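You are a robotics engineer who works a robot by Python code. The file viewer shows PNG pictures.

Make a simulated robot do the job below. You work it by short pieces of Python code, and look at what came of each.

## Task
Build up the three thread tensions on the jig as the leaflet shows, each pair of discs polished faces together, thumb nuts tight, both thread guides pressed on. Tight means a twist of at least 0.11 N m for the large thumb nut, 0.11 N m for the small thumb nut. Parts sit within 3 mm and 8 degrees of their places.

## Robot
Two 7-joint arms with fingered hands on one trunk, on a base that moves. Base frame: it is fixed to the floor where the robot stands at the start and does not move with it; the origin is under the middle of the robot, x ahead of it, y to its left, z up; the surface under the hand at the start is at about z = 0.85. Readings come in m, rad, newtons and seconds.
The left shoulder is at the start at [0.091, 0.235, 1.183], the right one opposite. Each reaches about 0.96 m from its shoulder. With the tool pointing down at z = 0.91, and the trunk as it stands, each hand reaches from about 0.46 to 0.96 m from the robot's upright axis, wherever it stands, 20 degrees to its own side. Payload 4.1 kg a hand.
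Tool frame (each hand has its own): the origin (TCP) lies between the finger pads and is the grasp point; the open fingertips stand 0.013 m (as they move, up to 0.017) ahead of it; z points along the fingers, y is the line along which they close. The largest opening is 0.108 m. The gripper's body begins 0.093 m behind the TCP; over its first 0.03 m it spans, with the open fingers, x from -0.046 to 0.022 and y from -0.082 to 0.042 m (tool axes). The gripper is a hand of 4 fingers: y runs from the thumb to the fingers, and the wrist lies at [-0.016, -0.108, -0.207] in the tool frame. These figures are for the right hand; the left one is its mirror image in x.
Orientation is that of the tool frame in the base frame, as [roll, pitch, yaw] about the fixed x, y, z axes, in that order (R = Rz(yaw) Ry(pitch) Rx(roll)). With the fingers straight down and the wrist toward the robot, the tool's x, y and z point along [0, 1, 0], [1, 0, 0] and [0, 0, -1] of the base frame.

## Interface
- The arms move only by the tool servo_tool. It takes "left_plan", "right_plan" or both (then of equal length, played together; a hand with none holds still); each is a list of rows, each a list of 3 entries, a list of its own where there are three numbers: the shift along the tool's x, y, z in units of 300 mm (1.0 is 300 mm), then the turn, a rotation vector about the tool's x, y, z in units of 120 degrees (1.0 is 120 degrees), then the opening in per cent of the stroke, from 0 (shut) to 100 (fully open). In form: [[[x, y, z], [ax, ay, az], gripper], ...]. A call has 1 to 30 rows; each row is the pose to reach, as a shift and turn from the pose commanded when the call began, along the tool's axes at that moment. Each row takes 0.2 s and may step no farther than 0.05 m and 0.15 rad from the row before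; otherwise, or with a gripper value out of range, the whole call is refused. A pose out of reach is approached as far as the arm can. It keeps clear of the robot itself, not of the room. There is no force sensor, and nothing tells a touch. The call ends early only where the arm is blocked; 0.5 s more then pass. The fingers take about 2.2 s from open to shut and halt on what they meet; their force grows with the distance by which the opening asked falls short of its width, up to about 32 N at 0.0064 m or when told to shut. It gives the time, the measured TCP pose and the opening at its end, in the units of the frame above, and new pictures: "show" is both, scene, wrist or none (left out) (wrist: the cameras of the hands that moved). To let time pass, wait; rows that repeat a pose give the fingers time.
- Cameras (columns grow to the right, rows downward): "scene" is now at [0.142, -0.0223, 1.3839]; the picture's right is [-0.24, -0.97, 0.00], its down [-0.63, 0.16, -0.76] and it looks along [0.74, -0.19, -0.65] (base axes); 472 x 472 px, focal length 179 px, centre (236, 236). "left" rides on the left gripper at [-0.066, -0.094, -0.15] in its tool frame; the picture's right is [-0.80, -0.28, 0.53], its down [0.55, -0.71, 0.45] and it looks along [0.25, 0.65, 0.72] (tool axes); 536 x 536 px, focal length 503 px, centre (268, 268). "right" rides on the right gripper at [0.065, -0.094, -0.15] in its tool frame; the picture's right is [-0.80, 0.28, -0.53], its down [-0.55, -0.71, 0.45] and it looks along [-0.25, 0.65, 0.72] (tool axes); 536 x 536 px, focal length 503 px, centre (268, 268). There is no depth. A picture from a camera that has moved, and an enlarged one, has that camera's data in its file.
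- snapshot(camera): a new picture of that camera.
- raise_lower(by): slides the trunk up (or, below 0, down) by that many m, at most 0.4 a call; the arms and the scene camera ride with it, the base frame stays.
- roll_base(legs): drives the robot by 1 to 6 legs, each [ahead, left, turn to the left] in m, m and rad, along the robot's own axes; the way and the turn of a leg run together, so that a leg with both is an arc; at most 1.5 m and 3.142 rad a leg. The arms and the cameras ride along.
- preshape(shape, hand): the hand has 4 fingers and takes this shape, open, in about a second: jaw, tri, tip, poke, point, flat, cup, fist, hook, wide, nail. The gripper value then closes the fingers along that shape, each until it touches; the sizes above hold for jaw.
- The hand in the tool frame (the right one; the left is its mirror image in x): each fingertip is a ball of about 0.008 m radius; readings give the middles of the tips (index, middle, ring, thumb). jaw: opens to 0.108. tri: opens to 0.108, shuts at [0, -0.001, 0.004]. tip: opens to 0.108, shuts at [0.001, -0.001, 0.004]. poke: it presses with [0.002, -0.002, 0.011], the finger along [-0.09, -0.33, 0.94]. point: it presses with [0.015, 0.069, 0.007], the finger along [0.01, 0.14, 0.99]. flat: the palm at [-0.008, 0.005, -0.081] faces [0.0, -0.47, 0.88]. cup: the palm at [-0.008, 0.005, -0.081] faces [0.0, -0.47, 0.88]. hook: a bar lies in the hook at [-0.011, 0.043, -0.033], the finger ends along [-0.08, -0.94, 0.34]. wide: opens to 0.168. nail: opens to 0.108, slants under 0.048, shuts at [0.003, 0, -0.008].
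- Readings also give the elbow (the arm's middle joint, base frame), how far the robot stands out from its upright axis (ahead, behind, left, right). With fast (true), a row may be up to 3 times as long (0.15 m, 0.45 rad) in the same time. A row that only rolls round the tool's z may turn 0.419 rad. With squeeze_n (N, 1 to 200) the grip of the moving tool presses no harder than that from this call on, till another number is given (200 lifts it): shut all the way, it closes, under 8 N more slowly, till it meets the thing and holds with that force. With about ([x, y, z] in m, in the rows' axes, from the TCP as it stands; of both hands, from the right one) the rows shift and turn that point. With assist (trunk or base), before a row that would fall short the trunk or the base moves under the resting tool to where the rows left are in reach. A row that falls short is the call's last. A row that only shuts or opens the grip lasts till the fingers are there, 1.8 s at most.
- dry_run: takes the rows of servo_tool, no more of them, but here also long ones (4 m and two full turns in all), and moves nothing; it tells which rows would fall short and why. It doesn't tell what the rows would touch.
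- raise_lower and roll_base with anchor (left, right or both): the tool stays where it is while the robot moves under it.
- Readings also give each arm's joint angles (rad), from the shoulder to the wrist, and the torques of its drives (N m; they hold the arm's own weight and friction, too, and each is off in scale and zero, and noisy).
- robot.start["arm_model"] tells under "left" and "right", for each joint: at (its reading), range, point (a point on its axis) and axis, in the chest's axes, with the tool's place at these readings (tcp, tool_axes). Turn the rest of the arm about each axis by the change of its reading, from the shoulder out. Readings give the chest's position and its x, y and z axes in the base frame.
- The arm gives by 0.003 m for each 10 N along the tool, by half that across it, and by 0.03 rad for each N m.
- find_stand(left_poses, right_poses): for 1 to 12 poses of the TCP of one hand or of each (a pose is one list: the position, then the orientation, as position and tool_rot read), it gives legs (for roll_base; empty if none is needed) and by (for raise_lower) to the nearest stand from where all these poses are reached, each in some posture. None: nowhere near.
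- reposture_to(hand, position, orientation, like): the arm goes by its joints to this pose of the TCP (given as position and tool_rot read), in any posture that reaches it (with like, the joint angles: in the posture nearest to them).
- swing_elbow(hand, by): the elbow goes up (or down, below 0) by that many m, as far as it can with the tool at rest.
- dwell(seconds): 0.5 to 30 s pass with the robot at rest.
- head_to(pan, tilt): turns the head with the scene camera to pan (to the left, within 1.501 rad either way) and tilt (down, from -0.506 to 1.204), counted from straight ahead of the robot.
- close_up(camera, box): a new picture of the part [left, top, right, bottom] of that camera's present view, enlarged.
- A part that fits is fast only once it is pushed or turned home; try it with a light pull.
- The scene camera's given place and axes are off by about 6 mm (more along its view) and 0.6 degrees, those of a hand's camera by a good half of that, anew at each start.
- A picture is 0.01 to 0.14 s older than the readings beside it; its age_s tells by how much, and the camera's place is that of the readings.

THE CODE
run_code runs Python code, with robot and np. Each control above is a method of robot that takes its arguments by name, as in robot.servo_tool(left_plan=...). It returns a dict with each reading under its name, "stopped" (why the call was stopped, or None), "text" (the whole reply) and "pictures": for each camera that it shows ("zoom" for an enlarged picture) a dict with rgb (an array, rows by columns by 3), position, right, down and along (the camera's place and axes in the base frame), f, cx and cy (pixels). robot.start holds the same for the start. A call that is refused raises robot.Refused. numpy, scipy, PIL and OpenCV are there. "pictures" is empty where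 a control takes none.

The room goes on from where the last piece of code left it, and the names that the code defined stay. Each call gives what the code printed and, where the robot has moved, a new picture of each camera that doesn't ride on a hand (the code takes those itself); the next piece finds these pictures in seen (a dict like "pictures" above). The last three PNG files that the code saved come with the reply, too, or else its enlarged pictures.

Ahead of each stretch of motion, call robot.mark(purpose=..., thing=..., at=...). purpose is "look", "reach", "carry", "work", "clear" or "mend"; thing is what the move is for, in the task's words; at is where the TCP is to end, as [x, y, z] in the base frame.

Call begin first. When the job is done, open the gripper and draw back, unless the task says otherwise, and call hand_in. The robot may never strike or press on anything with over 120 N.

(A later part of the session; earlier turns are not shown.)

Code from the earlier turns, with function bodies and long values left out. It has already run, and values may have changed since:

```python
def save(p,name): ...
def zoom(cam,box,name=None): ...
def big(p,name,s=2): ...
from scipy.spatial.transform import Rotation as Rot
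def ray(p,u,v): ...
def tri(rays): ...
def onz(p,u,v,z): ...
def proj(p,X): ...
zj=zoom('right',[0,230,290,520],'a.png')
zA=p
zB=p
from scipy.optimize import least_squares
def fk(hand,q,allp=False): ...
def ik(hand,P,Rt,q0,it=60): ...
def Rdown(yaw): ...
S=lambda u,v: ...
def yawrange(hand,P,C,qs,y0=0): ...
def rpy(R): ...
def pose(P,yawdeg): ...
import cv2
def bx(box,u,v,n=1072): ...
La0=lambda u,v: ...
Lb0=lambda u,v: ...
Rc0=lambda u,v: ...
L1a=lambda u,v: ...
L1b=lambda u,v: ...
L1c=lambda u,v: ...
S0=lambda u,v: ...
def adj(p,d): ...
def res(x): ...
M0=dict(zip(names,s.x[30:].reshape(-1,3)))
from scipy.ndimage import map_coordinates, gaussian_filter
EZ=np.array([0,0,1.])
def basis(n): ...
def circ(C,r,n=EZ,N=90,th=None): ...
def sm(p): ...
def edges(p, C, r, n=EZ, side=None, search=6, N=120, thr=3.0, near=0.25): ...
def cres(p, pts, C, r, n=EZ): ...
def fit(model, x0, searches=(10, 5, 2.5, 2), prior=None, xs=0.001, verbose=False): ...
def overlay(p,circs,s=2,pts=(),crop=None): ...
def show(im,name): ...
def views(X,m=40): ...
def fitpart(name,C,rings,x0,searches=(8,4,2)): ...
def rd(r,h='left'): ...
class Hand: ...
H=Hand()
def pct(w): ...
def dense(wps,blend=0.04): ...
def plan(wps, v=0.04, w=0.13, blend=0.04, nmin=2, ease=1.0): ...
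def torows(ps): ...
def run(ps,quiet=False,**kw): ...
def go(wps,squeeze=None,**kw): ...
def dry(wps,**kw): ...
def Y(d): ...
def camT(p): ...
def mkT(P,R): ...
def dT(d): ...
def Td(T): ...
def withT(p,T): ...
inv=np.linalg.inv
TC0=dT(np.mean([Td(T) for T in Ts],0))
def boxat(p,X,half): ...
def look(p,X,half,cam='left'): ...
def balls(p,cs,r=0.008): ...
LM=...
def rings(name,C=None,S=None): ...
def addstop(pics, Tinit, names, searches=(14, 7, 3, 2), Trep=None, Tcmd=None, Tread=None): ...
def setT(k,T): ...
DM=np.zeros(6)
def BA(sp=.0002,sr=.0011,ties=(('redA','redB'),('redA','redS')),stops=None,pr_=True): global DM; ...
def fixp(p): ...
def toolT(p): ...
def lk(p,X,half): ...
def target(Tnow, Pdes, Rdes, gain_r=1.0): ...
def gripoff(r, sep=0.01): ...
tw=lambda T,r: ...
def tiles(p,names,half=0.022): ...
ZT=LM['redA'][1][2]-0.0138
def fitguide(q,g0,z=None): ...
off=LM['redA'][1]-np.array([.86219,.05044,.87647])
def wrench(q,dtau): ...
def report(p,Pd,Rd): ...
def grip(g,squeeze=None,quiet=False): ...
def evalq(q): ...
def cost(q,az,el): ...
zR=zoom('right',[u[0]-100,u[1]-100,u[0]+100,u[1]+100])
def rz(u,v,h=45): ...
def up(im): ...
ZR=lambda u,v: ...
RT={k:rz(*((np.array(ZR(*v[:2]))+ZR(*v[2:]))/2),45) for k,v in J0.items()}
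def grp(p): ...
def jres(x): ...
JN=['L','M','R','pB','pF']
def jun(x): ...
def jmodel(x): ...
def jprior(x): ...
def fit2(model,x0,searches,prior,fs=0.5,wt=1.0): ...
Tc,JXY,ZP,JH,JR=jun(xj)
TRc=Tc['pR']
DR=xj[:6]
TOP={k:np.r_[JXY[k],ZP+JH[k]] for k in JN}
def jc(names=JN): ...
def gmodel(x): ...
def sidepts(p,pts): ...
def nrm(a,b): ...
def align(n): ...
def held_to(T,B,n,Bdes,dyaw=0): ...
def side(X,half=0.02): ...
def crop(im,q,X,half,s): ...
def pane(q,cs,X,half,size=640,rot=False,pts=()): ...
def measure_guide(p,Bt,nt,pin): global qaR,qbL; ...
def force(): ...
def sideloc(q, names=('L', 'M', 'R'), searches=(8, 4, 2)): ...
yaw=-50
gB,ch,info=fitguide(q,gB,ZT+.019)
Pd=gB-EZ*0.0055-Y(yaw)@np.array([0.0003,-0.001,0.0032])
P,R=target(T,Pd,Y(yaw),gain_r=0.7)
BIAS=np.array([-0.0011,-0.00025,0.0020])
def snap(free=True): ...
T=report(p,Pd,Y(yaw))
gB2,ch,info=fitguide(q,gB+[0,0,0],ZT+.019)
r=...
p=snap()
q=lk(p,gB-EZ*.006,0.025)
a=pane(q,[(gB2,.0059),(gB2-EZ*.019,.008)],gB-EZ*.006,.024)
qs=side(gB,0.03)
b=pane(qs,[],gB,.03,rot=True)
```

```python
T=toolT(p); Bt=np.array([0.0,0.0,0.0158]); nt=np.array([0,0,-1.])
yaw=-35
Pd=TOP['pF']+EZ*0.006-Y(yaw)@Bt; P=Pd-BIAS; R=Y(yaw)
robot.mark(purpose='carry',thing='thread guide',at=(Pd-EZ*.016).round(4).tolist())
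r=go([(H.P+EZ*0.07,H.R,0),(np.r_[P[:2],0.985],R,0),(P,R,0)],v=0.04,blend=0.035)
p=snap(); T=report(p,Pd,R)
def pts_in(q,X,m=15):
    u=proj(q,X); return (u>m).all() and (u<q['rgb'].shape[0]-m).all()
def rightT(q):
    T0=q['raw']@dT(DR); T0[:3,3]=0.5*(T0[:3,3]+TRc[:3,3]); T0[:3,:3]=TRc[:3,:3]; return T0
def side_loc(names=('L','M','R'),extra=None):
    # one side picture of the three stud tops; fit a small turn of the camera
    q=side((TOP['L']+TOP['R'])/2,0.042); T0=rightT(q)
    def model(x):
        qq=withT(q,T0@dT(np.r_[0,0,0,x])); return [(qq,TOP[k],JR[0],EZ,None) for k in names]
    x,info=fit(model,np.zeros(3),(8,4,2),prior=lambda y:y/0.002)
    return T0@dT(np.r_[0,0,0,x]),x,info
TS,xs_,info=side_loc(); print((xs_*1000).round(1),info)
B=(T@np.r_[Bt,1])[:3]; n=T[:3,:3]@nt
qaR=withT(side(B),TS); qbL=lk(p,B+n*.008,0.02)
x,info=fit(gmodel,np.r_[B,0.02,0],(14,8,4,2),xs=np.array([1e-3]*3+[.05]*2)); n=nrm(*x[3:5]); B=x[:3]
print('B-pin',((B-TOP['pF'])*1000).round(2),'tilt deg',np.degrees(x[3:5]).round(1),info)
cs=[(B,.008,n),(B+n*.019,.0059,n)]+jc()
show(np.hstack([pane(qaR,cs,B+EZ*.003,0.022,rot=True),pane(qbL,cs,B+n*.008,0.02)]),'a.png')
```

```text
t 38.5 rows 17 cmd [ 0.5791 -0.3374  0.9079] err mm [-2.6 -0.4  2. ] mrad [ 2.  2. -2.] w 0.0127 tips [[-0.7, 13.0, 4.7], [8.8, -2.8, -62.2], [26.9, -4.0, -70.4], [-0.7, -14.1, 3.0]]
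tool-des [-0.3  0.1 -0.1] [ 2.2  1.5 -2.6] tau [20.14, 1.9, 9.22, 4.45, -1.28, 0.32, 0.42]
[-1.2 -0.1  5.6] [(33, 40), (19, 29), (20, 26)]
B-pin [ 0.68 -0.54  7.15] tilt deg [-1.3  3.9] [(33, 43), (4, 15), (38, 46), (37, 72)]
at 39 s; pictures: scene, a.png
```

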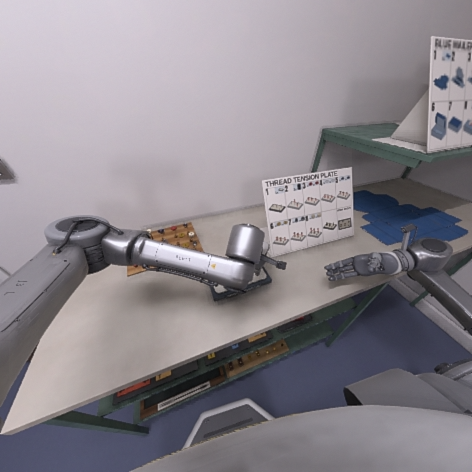

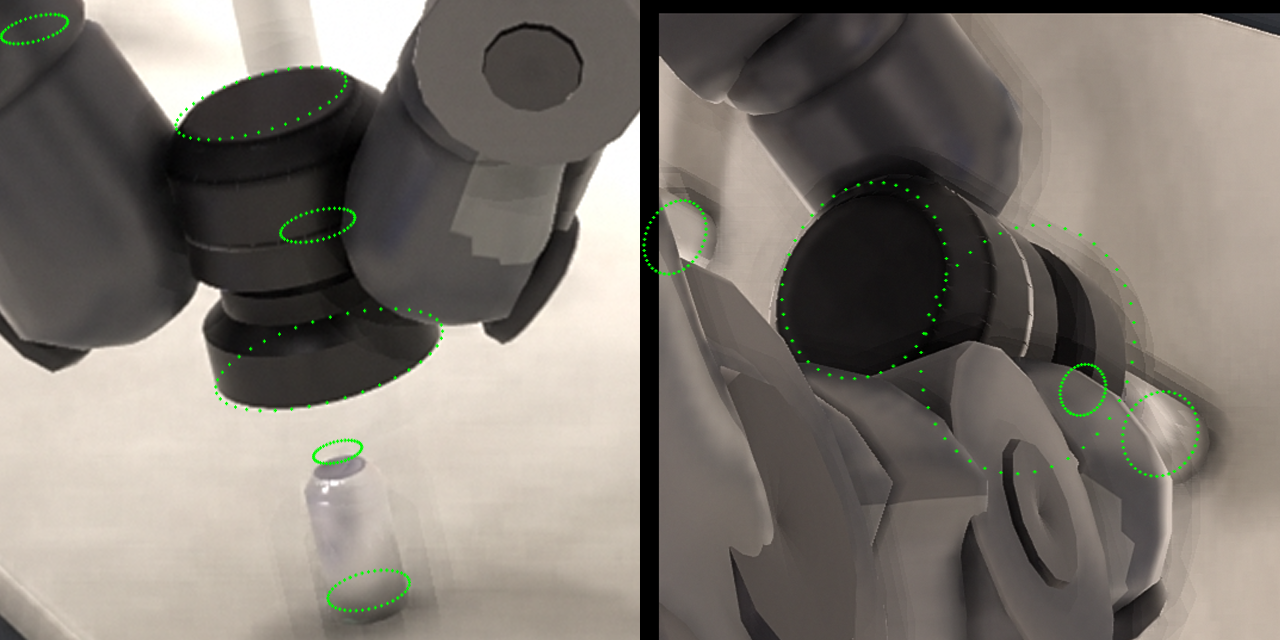

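```python
zRc=withT(zR,TRc); zRbox=[31.65156564,102.79378867,231.65156564,302.79378867]
def gimg(p):
    g=np.log(gaussian_filter(np.asarray(p['rgb']).astype(np.float32).mean(2),0.8)+8); return (g-gaussian_filter(g,4)).astype(np.float32)
G0=gimg(zR)
PATCH=[(514,280,ZP),(385,442,ZP),(392,476,ZP-.003),(405,380,ZP),(296,232,ZP-.003),(455,437,ZP-.012),(490,398,ZP-.012),(425,22,ZP)]
PX=[onz(zRc,u,v,z) for u,v,z in PATCH]
def side_loc(verbose=False):
    q=zoom('right',zRbox); q['raw']=camT(q); G=gimg(q); T0=rightT(q); ob=[]; h=15;m=6
    for (u,v,z),X in zip(PATCH,PX):
        t=G0[v-h:v+h,u-h:u+h]; w=G[v-h-m:v+h+m,u-h-m:u+h+m]
        c=cv2.matchTemplate(w,t,cv2.TM_CCOEFF_NORMED); j,i=np.unravel_index(c.argmax(),c.shape)
        if c[j,i]<0.8 or min(i,j)<1 or j>=c.shape[0]-1 or i>=c.shape[1]-1: continue
        gx=(c[j,i+1]-c[j,i-1])/2;gy=(c[j+1,i]-c[j-1,i])/2
        Hh=np.array([[c[j,i+1]+c[j,i-1]-2*c[j,i],(c[j+1,i+1]+c[j-1,i-1]-c[j+1,i-1]-c[j-1,i+1])/4],[0,c[j+1,i]+c[j-1,i]-2*c[j,i]]]);Hh[1,0]=Hh[0,1]
        d=-np.linalg.solve(Hh-1e-3*np.eye(2),[gx,gy]); ev,V=np.linalg.eigh(-Hh); W=(V*np.sqrt(np.clip(ev,0,None)/max(ev)))@V.T
        ob.append((X,np.array([u+i-m,v+j-m])+d,W))
    def f(x):
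        qq=setT(q,T0@dT(x)); return np.r_[np.concatenate([W@(proj(qq,X)-uv)/0.15 for X,uv,W in ob]),x[:3]/0.0004,x[3:]/0.003]
    o=least_squares(f,np.zeros(6),x_scale=1e-3,loss='soft_l1')
    if verbose or len(ob)<4: print('side',len(ob),(o.x*1000).round(1),'rms',np.sqrt(np.mean(o.fun[:-6]**2)).round(2))
    return T0@dT(o.x)
TS=side_loc(True)
qaR=withT(side(B),TS)
def gmodel(x):
    n=nrm(*x[3:5]); B=x[:3]
    return [(q,B,.008,n,'near') for q in (qaR,qbL)]+[(q,B+n*.019,.0061,n,None) for q in (qaR,qbL)]
x,info=fit(gmodel,np.r_[B,0.02,0],(10,6,4,2),xs=np.array([1e-3]*3+[.05]*2)); n=nrm(*x[3:5]); B=x[:3]
print('B-pin',((B-TOP['pF'])*1000).round(2),'tilt deg',np.degrees(x[3:5]).round(1),info)
cs=[(B,.008,n),(B+n*.019,.0061,n)]+jc()
show(np.hstack([pane(qaR,cs,B+EZ*.003,0.022,rot=True),pane(qbL,cs,B+n*.008,0.02)]),'a.png')
```

```text
side 7 [-1.2  0.1  0.3 -0.7  0.6  1.3] rms 0.45
B-pin [ 0.32 -0.75  8.37] tilt deg [0.5 2. ] [(0, 39), (5, 13), (91, 120), (22, 42)]
at 39 s; pictures: a.png
```

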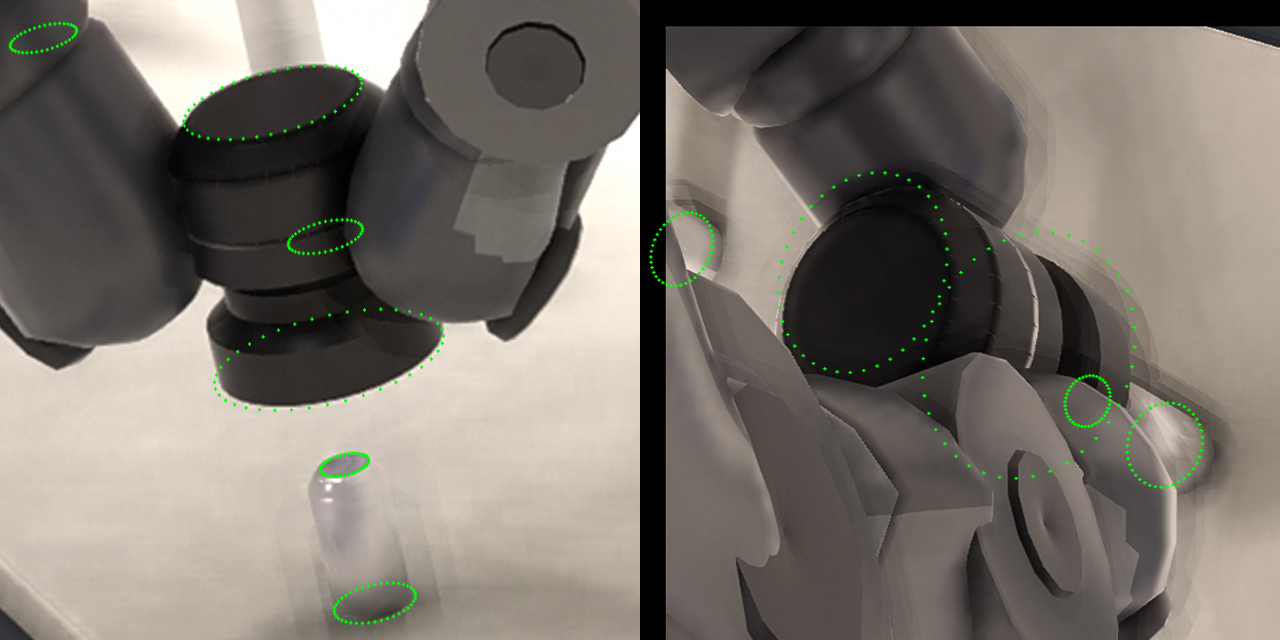

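```python
show(overlay(p,jc(),2),'a.png')
```

```text
at 39 s; pictures: a.png
```

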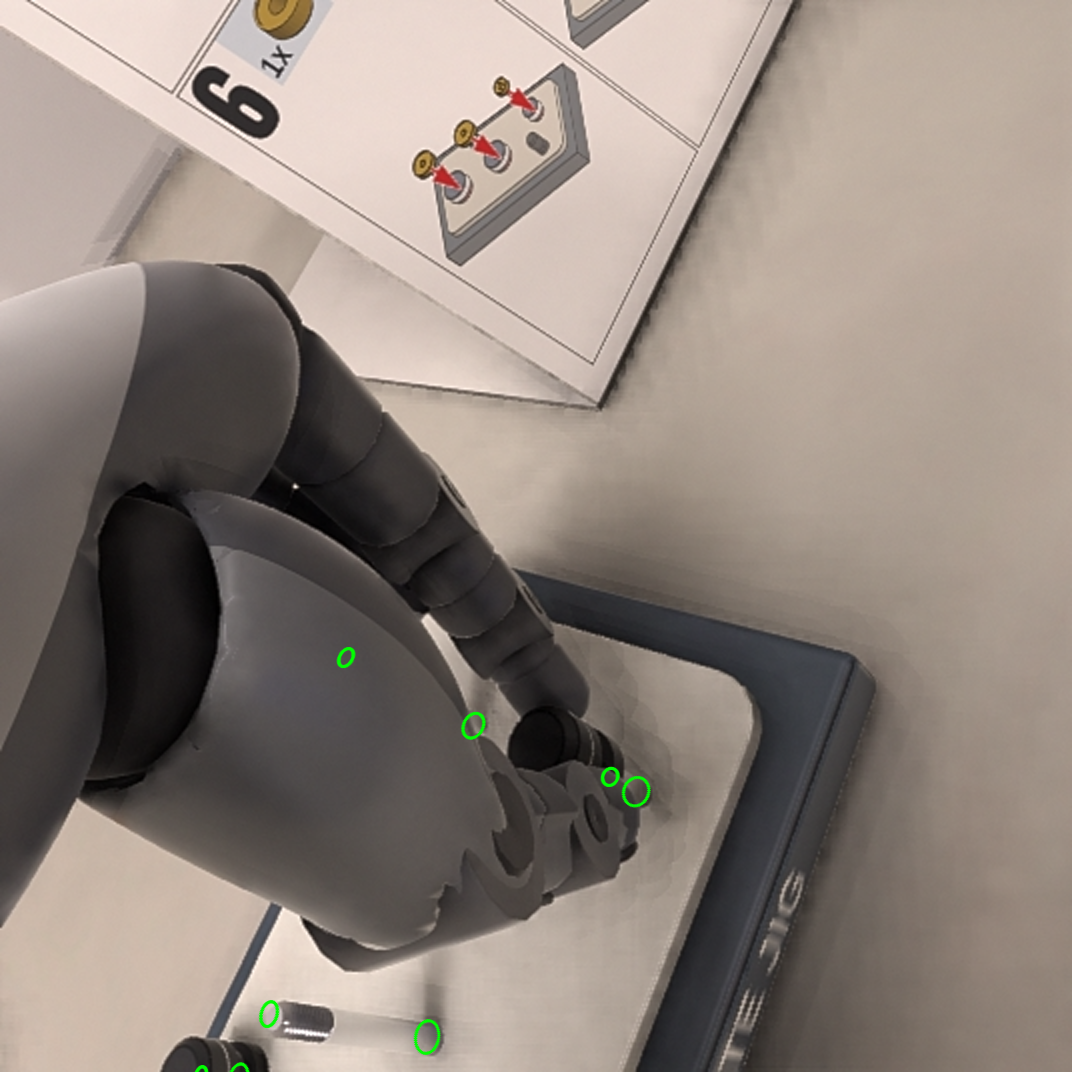

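```python
from matplotlib.path import Path as MPath
```

```text
Traceback (most recent call last):
  File "code49", line 2, in <module>
    from matplotlib.path import Path as MPath
ModuleNotFoundError: No module named 'matplotlib'
at 39 s; pictures: none, as the robot has not moved
```

```python
def Fc(p,C,r,n=EZ,side=None,N=72,near=0.25,mask=None,w=1.0):
    a,b=basis(n); th=np.linspace(0,2*np.pi,N,endpoint=False); o=np.outer(np.cos(th),a)+np.outer(np.sin(th),b)
    keep=np.ones(N,bool)
    if side:
        v=p['position']-C; v=v-n*(v@n); v/=np.linalg.norm(v); keep=(o@v>near) if side=='near' else (o@v<-near)
    return dict(p=p,X=C+r*o,T=np.cross(n,o),keep=keep,mask=mask,w=w)
def Fl(p,A,B,N=30,mask=None,w=1.0):
    t=np.linspace(0,1,N)[:,None]; d=(B-A)/np.linalg.norm(B-A)
    return dict(p=p,X=A+(B-A)*t,T=np.tile(d,(N,1)),keep=np.ones(N,bool),mask=mask,w=w)
def Fcyl(p,A,B,r,N=12,mask=None,w=1.0):
    s=np.cross(B-A,p['position']-A); s/=np.linalg.norm(s); return [Fl(p,A+k*r*s,B+k*r*s,N,mask,w) for k in (1,-1)]
HANDPOLY=np.array([(-50,110),(150,120),(260,225),(310,300),(335,360),(340,440),(290,480),(170,505),(-50,500)],np.float32)
def free_of_hand(p,U):
    V=(U-[p['cx'],p['cy']])/p['f']*503.4+268
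    return np.array([cv2.pointPolygonTest(HANDPOLY,(float(a),float(b)),False)<0 for a,b in V])
def find(F,search,thr=3.0):
    p=F['p']; U=proj(p,F['X']); Tn=proj(p,F['X']+F['T']*1e-4)-U; Nn=np.c_[Tn[:,1],-Tn[:,0]]; Nn/=np.linalg.norm(Nn,axis=1)[:,None]+1e-12
    n=p['rgb'].shape[0]; keep=F['keep']&(U>search+2).all(1)&(U<n-search-3).all(1)
    if F['mask'] is not None and keep.any(): keep&=F['mask'](p,U)
    idx=np.nonzero(keep)[0]
    if len(idx)==0: return idx,np.zeros((0,2)),np.zeros((0,2))
    ss=np.arange(-search-1,search+1.01,0.5); P=U[idx,None,:]+ss[None,:,None]*Nn[idx,None,:]; im=sm(p)
    prof=np.stack([map_coordinates(im[:,:,c],[P[...,1]-0.5,P[...,0]-0.5],order=1) for c in range(3)],-1)
    g=np.linalg.norm(prof[:,2:]-prof[:,:-2],axis=-1); sc=ss[1:-1]
    pk=np.zeros_like(g,bool); pk[:,1:-1]=(g[:,1:-1]>=g[:,:-2])&(g[:,1:-1]>g[:,2:])&(g[:,1:-1]>thr)
    gw=np.where(pk,np.sqrt(g)*np.exp(-0.5*(sc/search)**2),0); k=gw.argmax(1); ok=gw.max(1)>0; k=np.clip(k,1,len(sc)-2); ii=np.arange(len(idx))
    a,b,c=g[ii,k-1],g[ii,k],g[ii,k+1]; d=sc[k]+0.25*(a-c)/(a-2*b+c-1e-9)
    return idx[ok],(U[idx]+d[:,None]*Nn[idx])[ok],Nn[idx][ok]
def track(model,x0,searches=(10,6,3,2),prior=None,xs=1e-3,wt=0.7):
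    x=np.array(x0,float)
    for s in searches:
        E=[find(F,s) for F in model(x)]; c=max(0.5,s/5)
        def rs(y): return [((proj(F['p'],F['X'][i])-e)*nn).sum(1) if len(i) else np.zeros(0) for F,(i,e,nn) in zip(model(y),E)]
        W=np.concatenate([np.full(len(i),F['w']) for F,(i,e,nn) in zip(model(x),E)])
        def f(y):
            a=np.concatenate(rs(y))/c; a=wt*W*np.sign(a)*np.sqrt(np.log1p(a*a))
            return a if prior is None else np.r_[a,prior(y)]
        o=least_squares(f,x,x_scale=xs,max_nfev=15); x=o.x
    return x,[(int((np.abs(a)<0.9).sum()),len(a)) for a in rs(x) if len(a)]
def platefeats(q,pl_,mask=None,w=1.0,N=30):
    c=np.r_[pl_[:2],ZP]; a=pl_[2]; ex=np.array([np.cos(a),np.sin(a),0]); ey=np.array([-np.sin(a),np.cos(a),0]); hx,hy,t=pl_[3:6]; out=[]
    for nn,h,tt,l in ((ex,hx,ey,hy),(-ex,hx,ey,hy),(ey,hy,ex,hx),(-ey,hy,ex,hx)):
        m=c+nn*h
        if (q['position']-m)@nn>0: m=m-EZ*t
        out.append(Fl(q,m-tt*(l-.014),m+tt*(l-.014),N,mask,w))
    return out
zjc=withT(zj,Tc['R0']); zAc=withT(zA,Tc['R0']); zBc=withT(zB,Tc['R0']); RTc={k:withT(v,TRc) for k,v in RT.items()}
cs_=[onz(zjc,*uv,ZP) for uv in [(155,73),(483,233),(437,425),(50,263)]]; print(np.round(cs_,4))
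d=cs_[0]-cs_[1]; a0=np.arctan2(d[1],d[0])-np.pi/2
PL=np.r_[np.mean(cs_,0)[:2],a0,np.linalg.norm(cs_[1]-cs_[2])/2,np.linalg.norm(d)/2,0.003]
vs=[zjc,zAc,zBc,zRc,RTc['pF'],RTc['R']]
PL,info=track(lambda x:[F for q in vs for F in platefeats(q,x,N=60)],PL,(10,6,3,2),xs=np.array([1e-3,1e-3,.01,1e-3,1e-3,1e-3])); print(PL.round(4),info)
def drawF(q,Fs,s=2):
    im=overlay(q,[],s)
    for F in Fs:
        for w in proj(q,F['X'][F['keep']])*s-0.5:
            if np.abs(w).max()<5000: cv2.circle(im,(int(round(w[0]*16)),int(round(w[1]*16))),16,(0,255,0),-1,cv2.LINE_AA,4)
    return im
show(np.hstack([drawF(q,platefeats(q,PL),1) for q in (zjc,zRc,p)]),'a.png')
```

```text
[[ 0.6407 -0.1775  0.8771]
 [ 0.6626 -0.3575  0.8771]
 [ 0.5625 -0.3684  0.8771]
 [ 0.543  -0.1887  0.8771]]
[ 0.6019 -0.2725  0.1099  0.0499  0.0913  0.0034] [(60, 60), (60, 60), (60, 60), (60, 60), (15, 15), (22, 22), (17, 17), (55, 58), (59, 60), (25, 53), (2, 29), (32, 32), (18, 24), (52, 55), (16, 23)]
at 39 s; pictures: a.png
```

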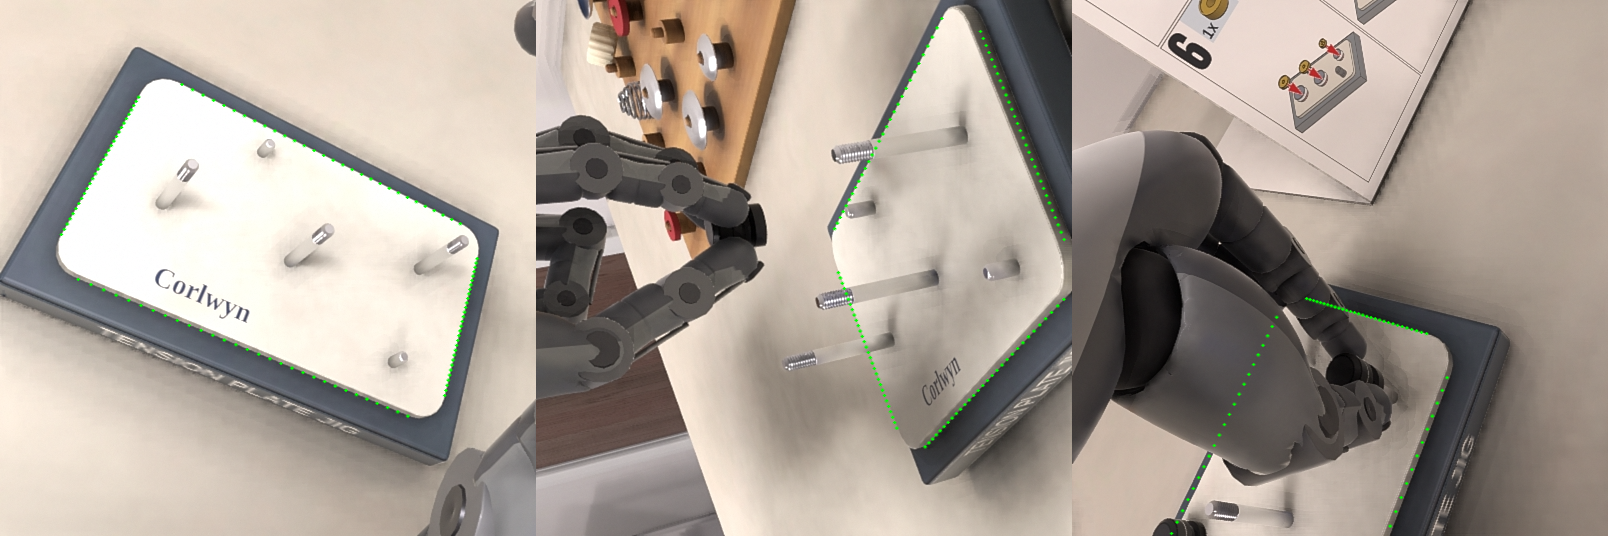

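```python
BARE={'L':True,'M':True,'R':True,'pF':True,'pB':False}
def jigfeats(q,mask):
    out=[]
    for k in JN:
        b=np.r_[JXY[k],ZP]
        if k[0]!='p':
            if BARE.get(k+'top',True): out.append(Fc(q,TOP[k],JR[0],N=24,mask=mask))
            if BARE[k]: out.append(Fc(q,b,JR[1],side='near',N=24,mask=mask)); 
        elif BARE[k]: out+=[Fc(q,TOP[k],JR[2],N=24,mask=mask),Fc(q,b,JR[3],side='near',N=24,mask=mask)]
    return out
def left_loc(p,verbose=True,sp=0.0006):
    T0=toolT(p); M=TC0@dT(DM); qs=[]
    for k in JN:
        X=(TOP[k]+np.r_[JXY[k],ZP])/2; us=proj(p,np.array([TOP[k],np.r_[JXY[k],ZP]]))
        vis=((us>6)&(us<530)).all(1)&free_of_hand(p,us)
        if vis.any() and (k[0]!='p' or BARE[k]): qs.append(lk(p,X if vis.all() else [TOP[k],np.r_[JXY[k],ZP]][int(vis[1])],0.022))
    wide=[zoom('left',b) for b in ([268,268,536,536],[268,20,536,288],[20,268,288,536])]
    def model(x):
        Tn=T0@dT(x)@M
        return [F for q in qs for F in jigfeats(withT(q,Tn),free_of_hand)]+[F for q in wide for F in platefeats(withT(q,Tn),PL,free_of_hand,0.7,24)]
    x,info=track(model,np.zeros(6),(12,6,3,2),prior=lambda y:y/np.array([sp]*3+[.002]*3))
    if verbose: print('left loc',(x*1000).round(1),info)
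    q=withT(p,T0@dT(x)@M); return q
p=left_loc(p); T=toolT(p); print('tool-cmd',((T[:3,3]-H.P)*1000).round(1))
qbL=withT(qbL,camT(p))
def gfeats(x):
    n=nrm(*x[3:5]); B=x[:3]; out=[]
    for q in (qaR,qbL): out+=[Fc(q,B,.008,n,'near'),Fc(q,B+n*x[5],x[6],n)]
    return out+Fcyl(qaR,B+n*.0004,B+n*.003,.008,6)
x,info=track(gfeats,np.r_[B,0.0,0.03,.0187,.006],(12,8,4,2),xs=np.array([1e-3]*3+[.05]*2+[1e-3]*2),prior=lambda y:(y[5:]-[.0188,.006])/.0003); n=nrm(*x[3:5]); B=x[:3]
print('B-pin',((B-TOP['pF'])*1000).round(2),'tilt deg',np.degrees(x[3:5]).round(1),x[5:],info)
cs=[(B,.008,n),(B+n*x[5],x[6],n)]+jc()
show(np.hstack([pane(qaR,cs,B+EZ*.003,0.022,rot=True),pane(qbL,cs,B+n*.008,0.02)]),'a.png')
```

```text
left loc [ 0.5  0.7 -0.4  1.8  2.2  2.5] [(18, 18), (10, 10), (10, 10), (7, 7), (1, 1)]
tool-cmd [-0.6 -0.2  2.4]
B-pin [0.89 0.07 8.38] tilt deg [-1.   1.3] [0.01876191 0.00588112] [(26, 30), (65, 72), (4, 9), (20, 40), (1, 1), (6, 6)]
at 39 s; pictures: a.png
```

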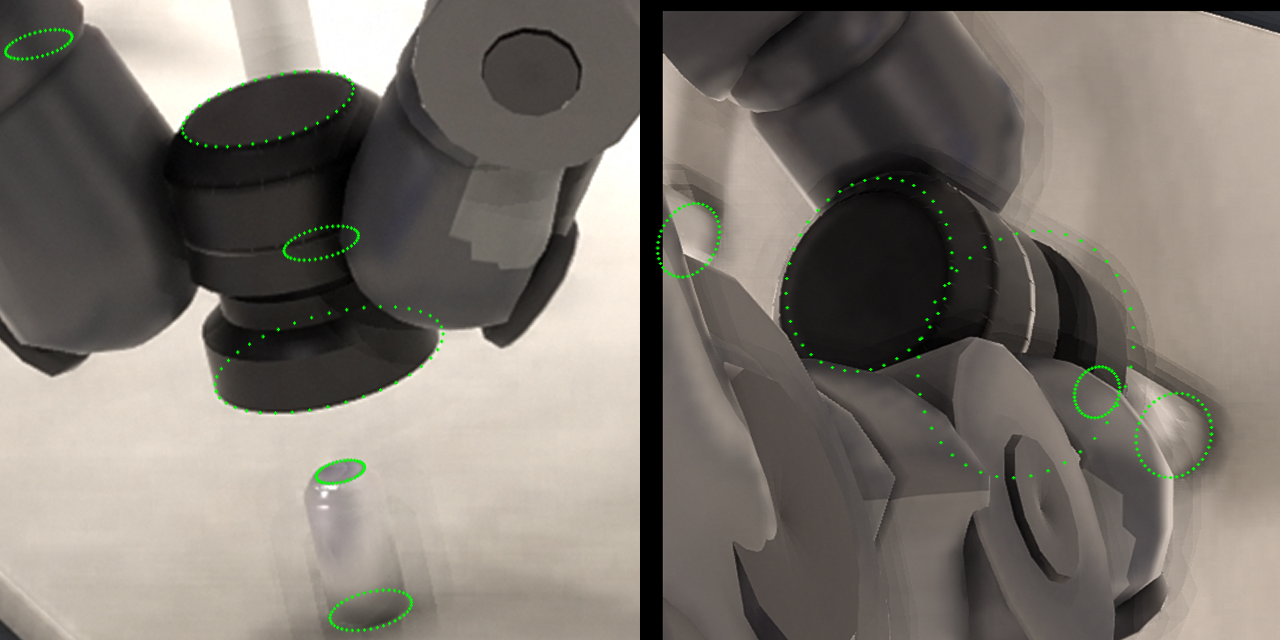

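```python
Bt=(inv(T)@np.r_[B,1])[:3]; nt=T[:3,:3].T@n; print(Bt)
P,R=held_to(T,B,n,TOP['pF']+EZ*0.002)
robot.mark(purpose='work',thing='thread guide',at=(P+BIAS-EZ*.013).round(4).tolist())
tau0=np.array(H.last['left_joint torques'])
r=go([(P,R,0),(P-EZ*0.019,R,0)],v=0.004,blend=0.001)
print('F',force())
def seat(k,extra=[]):
    TS=side_loc(); B=np.r_[JXY[k],ZP]; q=withT(side(B+EZ*.01),TS)
    return pane(q,[(B,.008),(B+EZ*.0188,.0059)]+extra,B+EZ*.01,0.022,rot=True)
show(seat('pF'),'a.png')
```

```text
[0.00019432 0.00038003 0.01378104]
t 40.8 rows 9 cmd [ 0.5784 -0.3378  0.8825] err mm [-1.7 -1.1  6.5] mrad [-7. -3. -2.] w 0.0132 tips [[-1.7, 10.8, 2.4], [8.8, -2.8, -62.2], [26.9, -4.0, -70.4], [-0.1, -12.8, 2.5]]
F [-0.8  0.7  8.3]
at 41 s; pictures: scene, a.png
```

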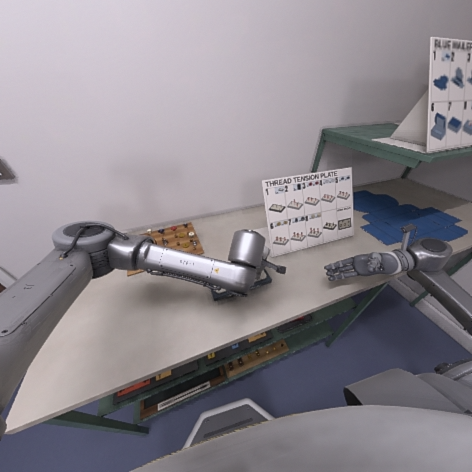

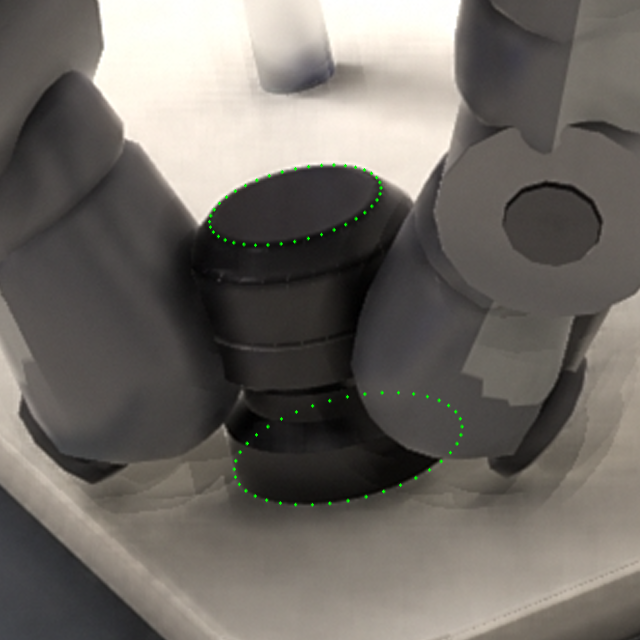

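```python
r=go([(H.P+EZ*0.0072,H.R,0)],v=0.004)
print('F',force())
show(seat('pF'),'a.png')
```

```text
t 42.1 rows 4 cmd [ 0.5784 -0.3378  0.8897] err mm [-0.8 -0.6  1.4] mrad [-4.  2. -2.] w 0.0118 tips [[-2.2, 12.1, 4.0], [8.8, -2.8, -62.2], [26.9, -4.0, -70.4], [0.4, -14.0, 2.0]]
F [-2.3  0.3 -2.2]
at 42 s; pictures: scene, a.png
```

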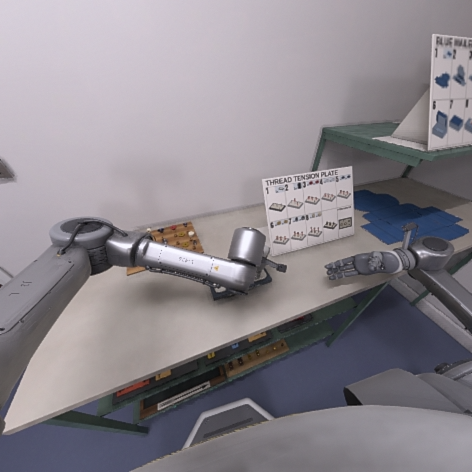

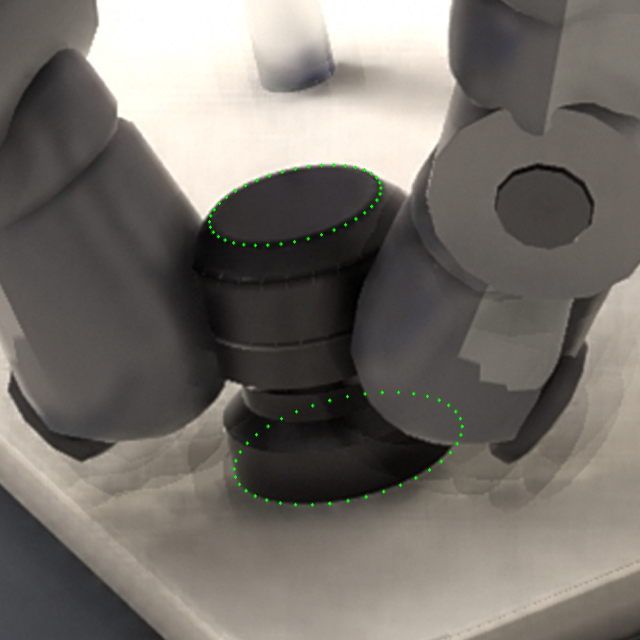

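```python
BARE['pF']=False
ZT=0.8576
MAP={k:M0[k]+off for k in M0}; MAP['redA']=LM['redA'][1].copy(); MAP['redB']=LM['redB'][1].copy(); MAP['redS']=LM['redS'][1].copy(); MAP['domeA']=LM['domeA'][1].copy()
GP=np.array([0.0,-0.0005,0.0034])   # grip point of the pinch in the tool frame
def ring_feats(kind,q,C,n,left=True):
    g=KIND[kind]; return [Fc(q,C+n*dz,r,n,side,w=w) for dz,r,side,w in g['rings']]
def ring_circs(kind,C,n=EZ): return [(C+n*dz,r,n) for dz,r,side,w in KIND[kind]['rings']]
KIND={'redL':dict(r=.014,grip=-.0019,bot=-.0038,top=.003,rings=[(0,.014,None,1),(0,.0037,None,1),(-.0038,.014,'near',1)],thing='large red washer'),
      'redS':dict(r=.0095,grip=-.0019,bot=-.0038,top=.003,rings=[(0,.0095,None,1),(0,.0037,None,1),(-.0038,.0095,'near',1)],thing='small red washer')}
def grasp_pose(kind,C,yaw): return C+EZ*KIND[kind]['grip']-Y(yaw)@GP
def reach(name,kind,yaw,gap=None,from_jig=True,hover=0.020,opening=None):
    global CUR
    g=KIND[kind]; C=MAP[name]; Pd=grasp_pose(kind,C,yaw); w=pct(2*g['r']+0.011) if gap is None else pct(gap)
    CUR=dict(name=name,kind=kind,yaw=yaw)
    robot.mark(purpose='reach',thing=g['thing'],at=Pd.round(4).tolist())
    P=Pd-BIAS+EZ*hover; wp=[]
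    if from_jig: wp.append((np.r_[H.P[:2],max(0.962,H.P[2]+0.02)],H.R,H.g))
    wp+=[(np.r_[P[:2],0.945],Y(yaw),w),(P,Y(yaw),w)]
    return go(wp,v=0.045,blend=0.03)
def measure_pick(show_=True,searches=(24,12,6,3,2),free_z=False):
    name,kind,yaw=CUR['name'],CUR['kind'],CUR['yaw']; g=KIND[kind]
    p=snap(); T=toolT(p); C0=MAP[name]; q=lk(p,C0,0.026)
    x,info=track(lambda x:ring_feats(kind,q,x,EZ),C0,searches,prior=lambda y:np.array([(y[2]-C0[2])/(0.003 if free_z else 0.0004)]))
    CUR.update(C=x,T=T,p=p,q=q)
    tips=np.array(H.last['left_fingertips']); sep=tips[0,1]-tips[3,1]
    print(name,'moved',((x-C0)*1000).round(2),info,'gap',round(sep*1000-15,1))
    if show_: show(pane(q,ring_circs(kind,x),x,0.025,560),'a.png')
    return x
def release(w):
    robot.mark(purpose='clear',thing=KIND[CUR['kind']]['thing'] if 'CUR' in globals() else 'thread guide',at=(H.P+BIAS+EZ*0.06).round(4).tolist())
    return grip(pct(w))
r=release(0.028)
r=reach('redA','redL',-20)
measure_pick()
```

```text
t 43.8 rows 1 cmd [ 0.5784 -0.3378  0.8897] err mm [-0.7 -1.1  2.6] mrad [-3. -1.  0.] w 0.03 tips [[-0.3, 22.7, 3.6], [8.5, -4.3, -51.8], [26.1, -7.9, -60.3], [1.2, -22.1, 3.0]]
t 47.5 rows 16 cmd [0.8663 0.0551 0.8909] err mm [-1.8  1.5 -0.6] mrad [-1.  4. -1.] w 0.0392 tips [[0.0, 27.2, 3.5], [9.3, -4.7, -50.9], [26.1, -7.9, -60.3], [2.3, -27.2, 2.8]]
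redA moved [-0.64  1.02 -1.02] [(61, 64), (70, 72), (23, 25)] gap 39.4
at 47 s; pictures: scene, a.png
```

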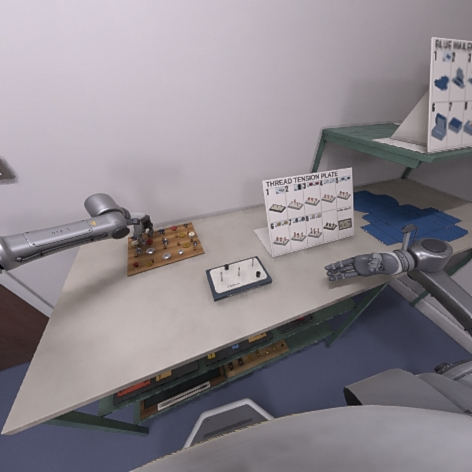

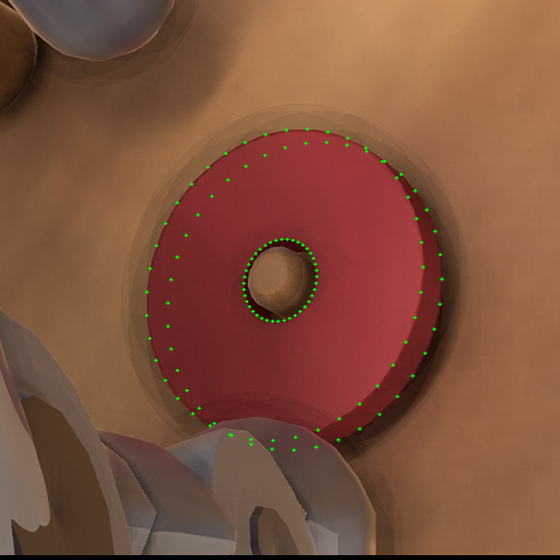

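```python
def snap(free=True):
    p=robot.snapshot(camera='left')['pictures']['left']; raw=camT(p)
    P2,R2=rd(H.last); Tr=raw@dT(DM)@inv(TC0@dT(DM))
    rv=Rot.from_matrix(R2@Tr[:3,:3].T).as_rotvec(); Rf=Rot.from_rotvec(rv*0.4).as_matrix()@Tr[:3,:3]
    Pm=0.5*(Tr[:3,3]+P2); Pf=0.75*(H.P+BIAS)+0.25*Pm if (free and np.linalg.norm(Pm-H.P-BIAS)<0.004) else Pm
    q=withT(p,mkT(Pf,Rf)@TC0@dT(DM)); q['raw']=raw; return q
measure_pick(False)
def held_fit(kind,qs,C,n,searches=(14,8,4,2),ptilt=0.08,pz=None):
    def model(x): 
        nn=nrm(*x[3:5]); return [F for q in qs for F in ring_feats(kind,q,x[:3],nn)]
    x0=np.r_[C,n[:2]/n[2]]
    x,info=track(model,x0,searches,prior=lambda y:np.r_[(y[3:]-x0[3:])/ptilt,(y[:3]-x0[:3])/0.003],xs=np.array([1e-3]*3+[.05]*2))
    return x[:3],nrm(*x[3:5]),info
def pick(squeeze=6,dz=0.0):
    kind,yaw=CUR['kind'],CUR['yaw']; g=KIND[kind]; C=CUR['C']; T=CUR['T']
    Pd=grasp_pose(kind,C,yaw)+EZ*dz; P,R=target(T,Pd,Y(yaw),gain_r=0.0)
    r=go([(np.r_[P[:2],0.6*H.P[2]+0.4*P[2]],R,H.g),(P,R,H.g)],v=0.012,blend=0.004)
    e=rd(r)[0]-H.P-BIAS
    if r['stopped'] or e[2]>0.003: print('NOT DOWN',e); return False
    r=grip(0,squeeze=squeeze)
    p=snap(); T=toolT(p); q=lk(p,C,0.026)
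    C2,n,info=held_fit(kind,[q],C,EZ)
    CUR.update(Ct=(inv(T)@np.r_[C2,1])[:3],nt=T[:3,:3].T@n)
    print('held in tool',(CUR['Ct']*1000).round(1),'tilt',np.degrees(n[:2]).round(1),info)
    CUR['img']=pane(q,ring_circs(kind,C2,n),C2,0.025,560); return True
pick()
qs=side(CUR['C'],0.03); show(np.hstack([CUR['img'],pane(qs,[],CUR['C'],.03,560,rot=True)]),'a.png')
```

```text
redA moved [-0.63 -0.22  0.4 ] [(63, 64), (69, 72), (23, 25)] gap 39.4
t 48.7 rows 4 cmd [0.8657 0.0544 0.8718] err mm [-0.1  1.2  0.8] mrad [-1.  4. -1.] w 0.0392 tips [[0.0, 27.2, 3.5], [9.3, -4.7, -50.9], [26.1, -7.9, -60.3], [2.3, -27.2, 2.8]]
t 50.2 rows 1 cmd [0.8657 0.0544 0.8718] err mm [-0.1  1.3  0.9] mrad [-1.  4. -1.] w 0.0196 tips [[-0.2, 17.6, 5.1], [8.7, -3.3, -55.9], [27.2, -8.1, -64.9], [1.4, -21.3, 3.1]]
held in tool [ 0.8 -1.   1.9] tilt [ 1.4 -0.7] [(40, 44), (68, 71), (17, 20)]
at 50 s; pictures: scene, a.png
```

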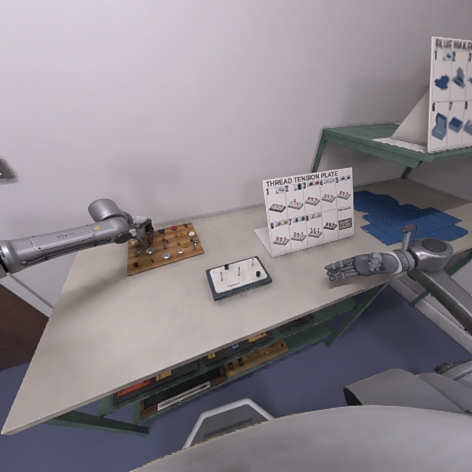

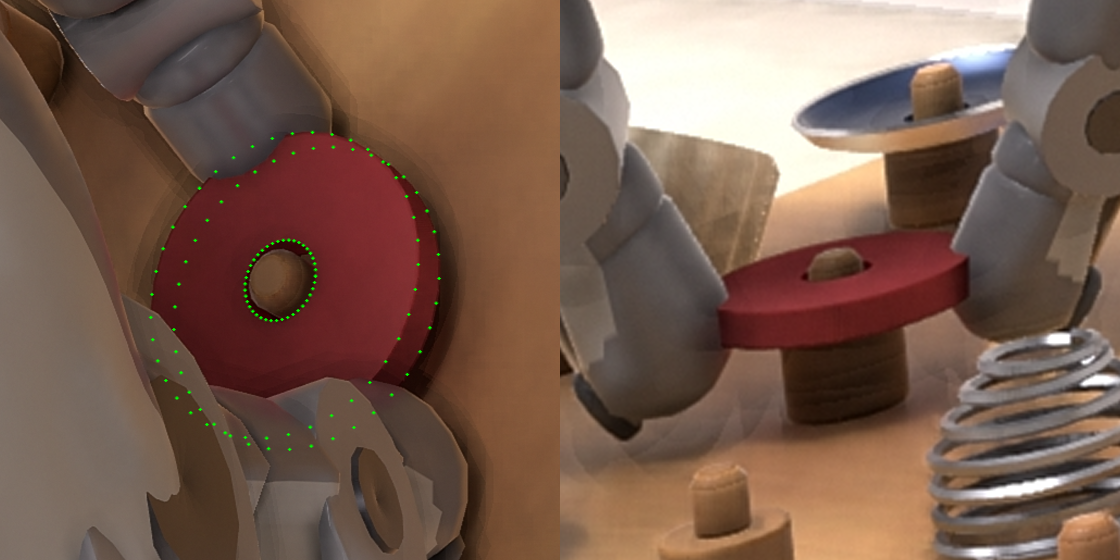

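```python
def carry(stud,yaw,hover=0.006):
    g=KIND[CUR['kind']]; CUR.update(stud=stud,pyaw=yaw)
    Pd=TOP[stud]+EZ*(hover-g['bot'])-Y(yaw)@CUR['Ct']; P=Pd-BIAS; R=Y(yaw)
    robot.mark(purpose='carry',thing=g['thing'],at=np.r_[Pd[:2],ZP+0.016].round(4).tolist())
    zt=max(0.962,P[2]+0.02)
    ps=plan([(H.P+EZ*0.012,H.R,0)],v=0.006,nmin=2,ease=0.01)[:2]   # two slow rows off the peg
    ps=[(H.P+EZ*0.003,H.R,0),(H.P+EZ*0.010,H.R,0)]
    P0=H.P.copy(); H.P=P0+EZ*0.010
    ps+=plan([(np.r_[P0[:2],0.945],H.R,0),(np.r_[P[:2],zt],R,0),(P,R,0)],v=0.045,blend=0.03); H.P=P0
    return run(ps)
def measure_place(searches=(14,8,4,2),show_=True):
    kind,stud=CUR['kind'],CUR['stud']; g=KIND[kind]
    p=left_loc(snap(),verbose=False); T=toolT(p); TS=side_loc()
    C=(T@np.r_[CUR['Ct'],1])[:3]; n=T[:3,:3]@CUR['nt']
    qs=withT(side(C,0.025),TS); ql=lk(p,C,0.024)
    C,n,info=held_fit(kind,[ql,qs],C,n,searches)
    Ct=(inv(T)@np.r_[C,1])[:3]; B=C+n*g['bot']
    print('tool-cmd-bias',((T[:3,3]-H.P-BIAS)*1000).round(1),'slip',((Ct-CUR['Ct'])*1000).round(1),'B-top',((B-TOP[stud])*1000).round(2),'tilt',np.degrees(n[:2]).round(1),info)
    CUR.update(Ct=Ct,nt=T[:3,:3].T@n,T=T,C=C,n=n,B=B,ql=ql,qs=qs,p=p)
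    cs=ring_circs(kind,C,n)+jc([stud])
    CUR['img']=np.hstack([pane(ql,cs,C,0.024,560),pane(qs,cs,C-EZ*.004,0.025,560,rot=True)])
    if show_: show(CUR['img'],'a.png')
r=carry('L',-20)
measure_place()
```

```text
t 53.7 rows 15 cmd [ 0.5898 -0.2132  0.9315] err mm [-1.6 -1.4  0.8] mrad [ 1.  2. -1.] w 0.0194 tips [[-0.2, 17.6, 5.1], [8.9, -2.6, -63.1], [27.1, -4.6, -71.1], [1.4, -21.3, 3.1]]
tool-cmd-bias [ 0.3 -1.5 -0.6] slip [-0.7 -0.8 -1.3] B-top [-0.84 -1.79  6.71] tilt [ 1.8 -0.4] [(37, 47), (57, 72), (17, 19), (48, 55), (58, 72), (11, 28)]
at 54 s; pictures: scene, a.png
```

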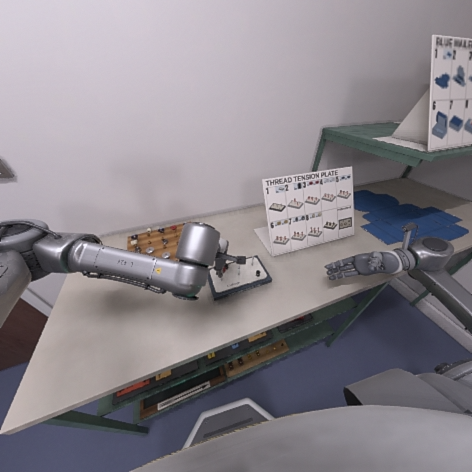

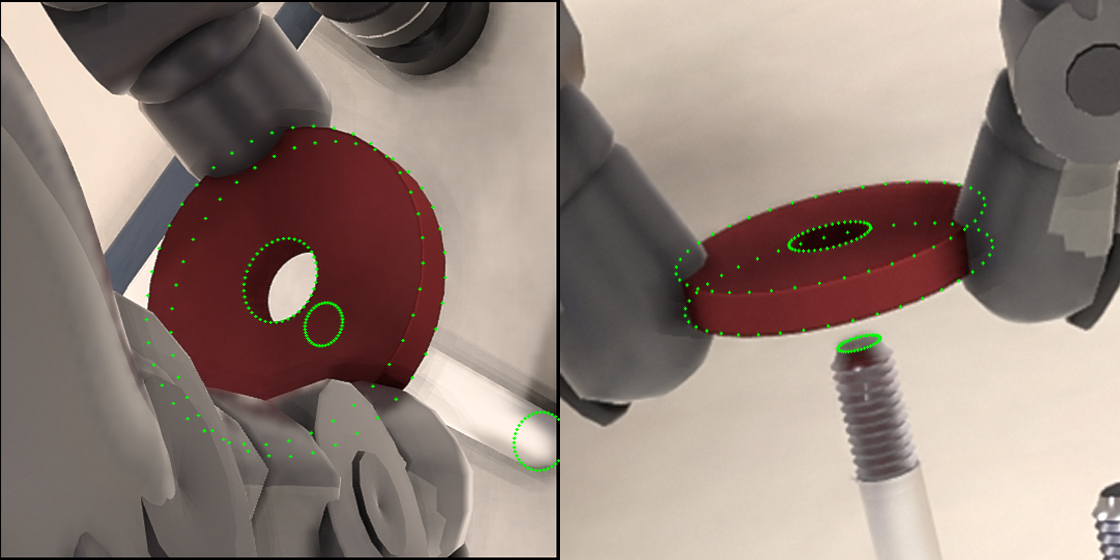

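```python
def to_tip(dz=0.0,tilt_gain=1.0):
    n=CUR['n']; n2=nrm(n[0]*tilt_gain,n[1]*tilt_gain)
    P,R=held_to(CUR['T'],CUR['B'],n2,TOP[CUR['stud']]+EZ*dz); return P,R
P,R=to_tip(-0.0005)
r=go([(P+EZ*0.003,R,0),(P,R,0)],v=0.004,blend=0.002)
measure_place()
```

```text
t 55.0 rows 4 cmd [ 0.5905 -0.2113  0.9244] err mm [-1.5 -0.1  0.9] mrad [-0.  3.  0.] w 0.0194 tips [[-0.2, 17.6, 5.1], [8.9, -2.6, -63.1], [27.1, -4.6, -71.1], [1.4, -21.3, 3.1]]
tool-cmd-bias [ 0.4 -1.1  0.2] slip [-0.  -0.  -0.1] B-top [0.01 0.33 0.31] tilt [0.3 0. ] [(32, 47), (65, 72), (16, 19), (50, 53), (69, 72), (15, 30)]
at 55 s; pictures: scene, a.png
```

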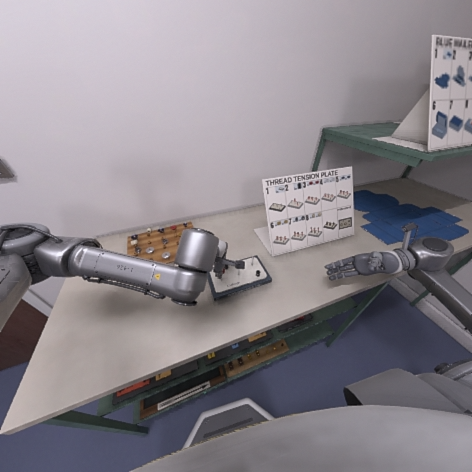

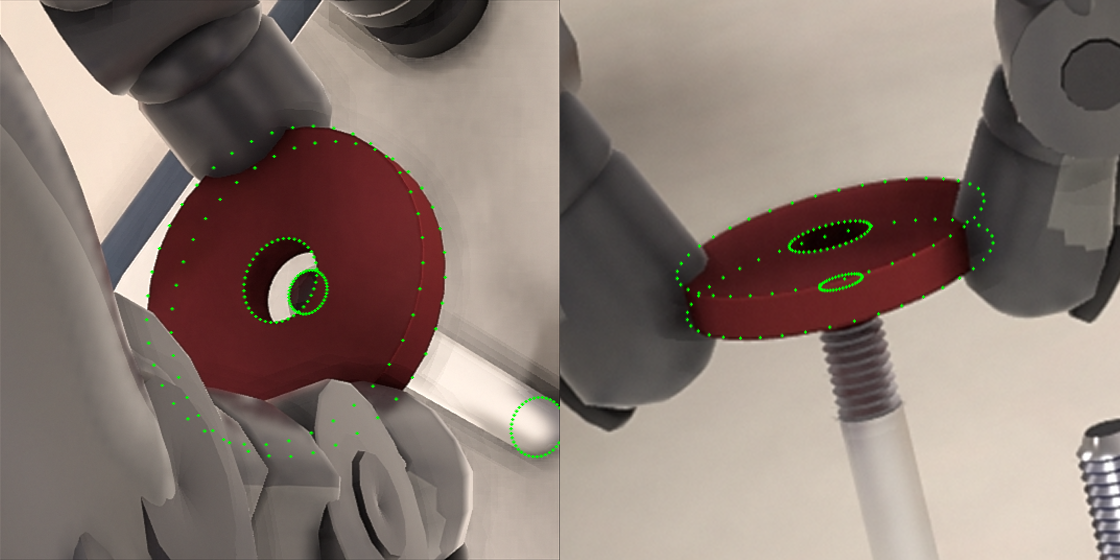

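```python
def lower(zbot=None,v=0.012):
    # slide the held part down the stud; zbot: height over the plate at which its bottom is let go
    P,R=to_tip(0.001); dB=CUR['T'][2,3]-CUR['B'][2]
    zt=ZP+0.0142 if zbot is None else max(ZP+0.0142,ZP+zbot+dB)
    Pe=P.copy(); Pe[2]=zt-(CUR['T'][2,3]-H.P[2])
    ps=[]
    if H.P[2]-P[2]>0.002: ps+=[(np.r_[H.P[:2]*.2+P[:2]*.8,H.P[2]*.5+P[2]*.5],Rot.from_matrix([H.R,R]).mean().as_matrix(),0)]
    ps+=[(P,R,0),(P-EZ*0.003,R,0),(P-EZ*0.007,R,0)]
    P0,R0=H.P,H.R; H.P,H.R=P-EZ*0.007,R
    ps+=plan([(Pe,R,0)],v=v,ease=0.5) if Pe[2]<H.P[2] else []; H.P,H.R=P0,R0
    ps=[x for x in ps if x[0][2]>=Pe[2]-1e-6]
    if np.linalg.norm(ps[-1][0]-Pe)>1e-5: ps.append((Pe,R,0))
    r=run(ps)
    p=snap(); T=toolT(p); C=(T@np.r_[CUR['Ct'],1])[:3]; n=T[:3,:3]@CUR['nt']; ql=lk(p,C,0.024)
    C,n,info=held_fit(CUR['kind'],[ql],C,n); slip=(inv(T)@np.r_[C,1])[:3]-CUR['Ct']
    print('down: slip',(slip*1000).round(1),'tilt',np.degrees(n[:2]).round(1),'C over plate',round((C[2]-ZP)*1000,1),info)
    CUR['img']=pane(ql,ring_circs(CUR['kind'],C,n),C,0.024,560)
    return np.linalg.norm(slip)<0.003 and info[0][0]>0.4*info[0][1]
def stackview(k,cs=(),half=0.032,size=560,zc=0.02):
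    TS=side_loc(); B=np.r_[JXY[k],ZP]; q=withT(side(B+EZ*zc,half*1.1),TS); return pane(q,list(cs),B+EZ*zc,half,size,rot=True)
ok=lower(); print(ok)
if ok: r=release(0.036)
show(np.hstack([CUR['img'],stackview('L',ring_circs('redL',np.r_[JXY['L'],ZP+.0038]))]),'a.png')
```

```text
t 57.0 rows 7 cmd [ 0.5905 -0.2117  0.8892] err mm [-2.1 -0.2  1.1] mrad [-2.  2. -2.] w 0.0196 tips [[0.1, 16.8, 3.6], [8.9, -2.6, -63.1], [27.1, -4.6, -71.1], [1.4, -21.3, 3.1]]
down: slip [0.4 0.5 1.1] tilt [-1.6  0.9] C over plate 12.2 [(36, 44), (49, 57), (10, 18)]
True
t 58.7 rows 1 cmd [ 0.5905 -0.2117  0.8892] err mm [-1.8 -0.   1.3] mrad [-2.  2. -2.] w 0.0361 tips [[-0.3, 26.0, 5.8], [9.7, -5.0, -52.4], [27.0, -8.1, -59.9], [1.9, -26.2, 2.9]]
at 59 s; pictures: scene, a.png
```

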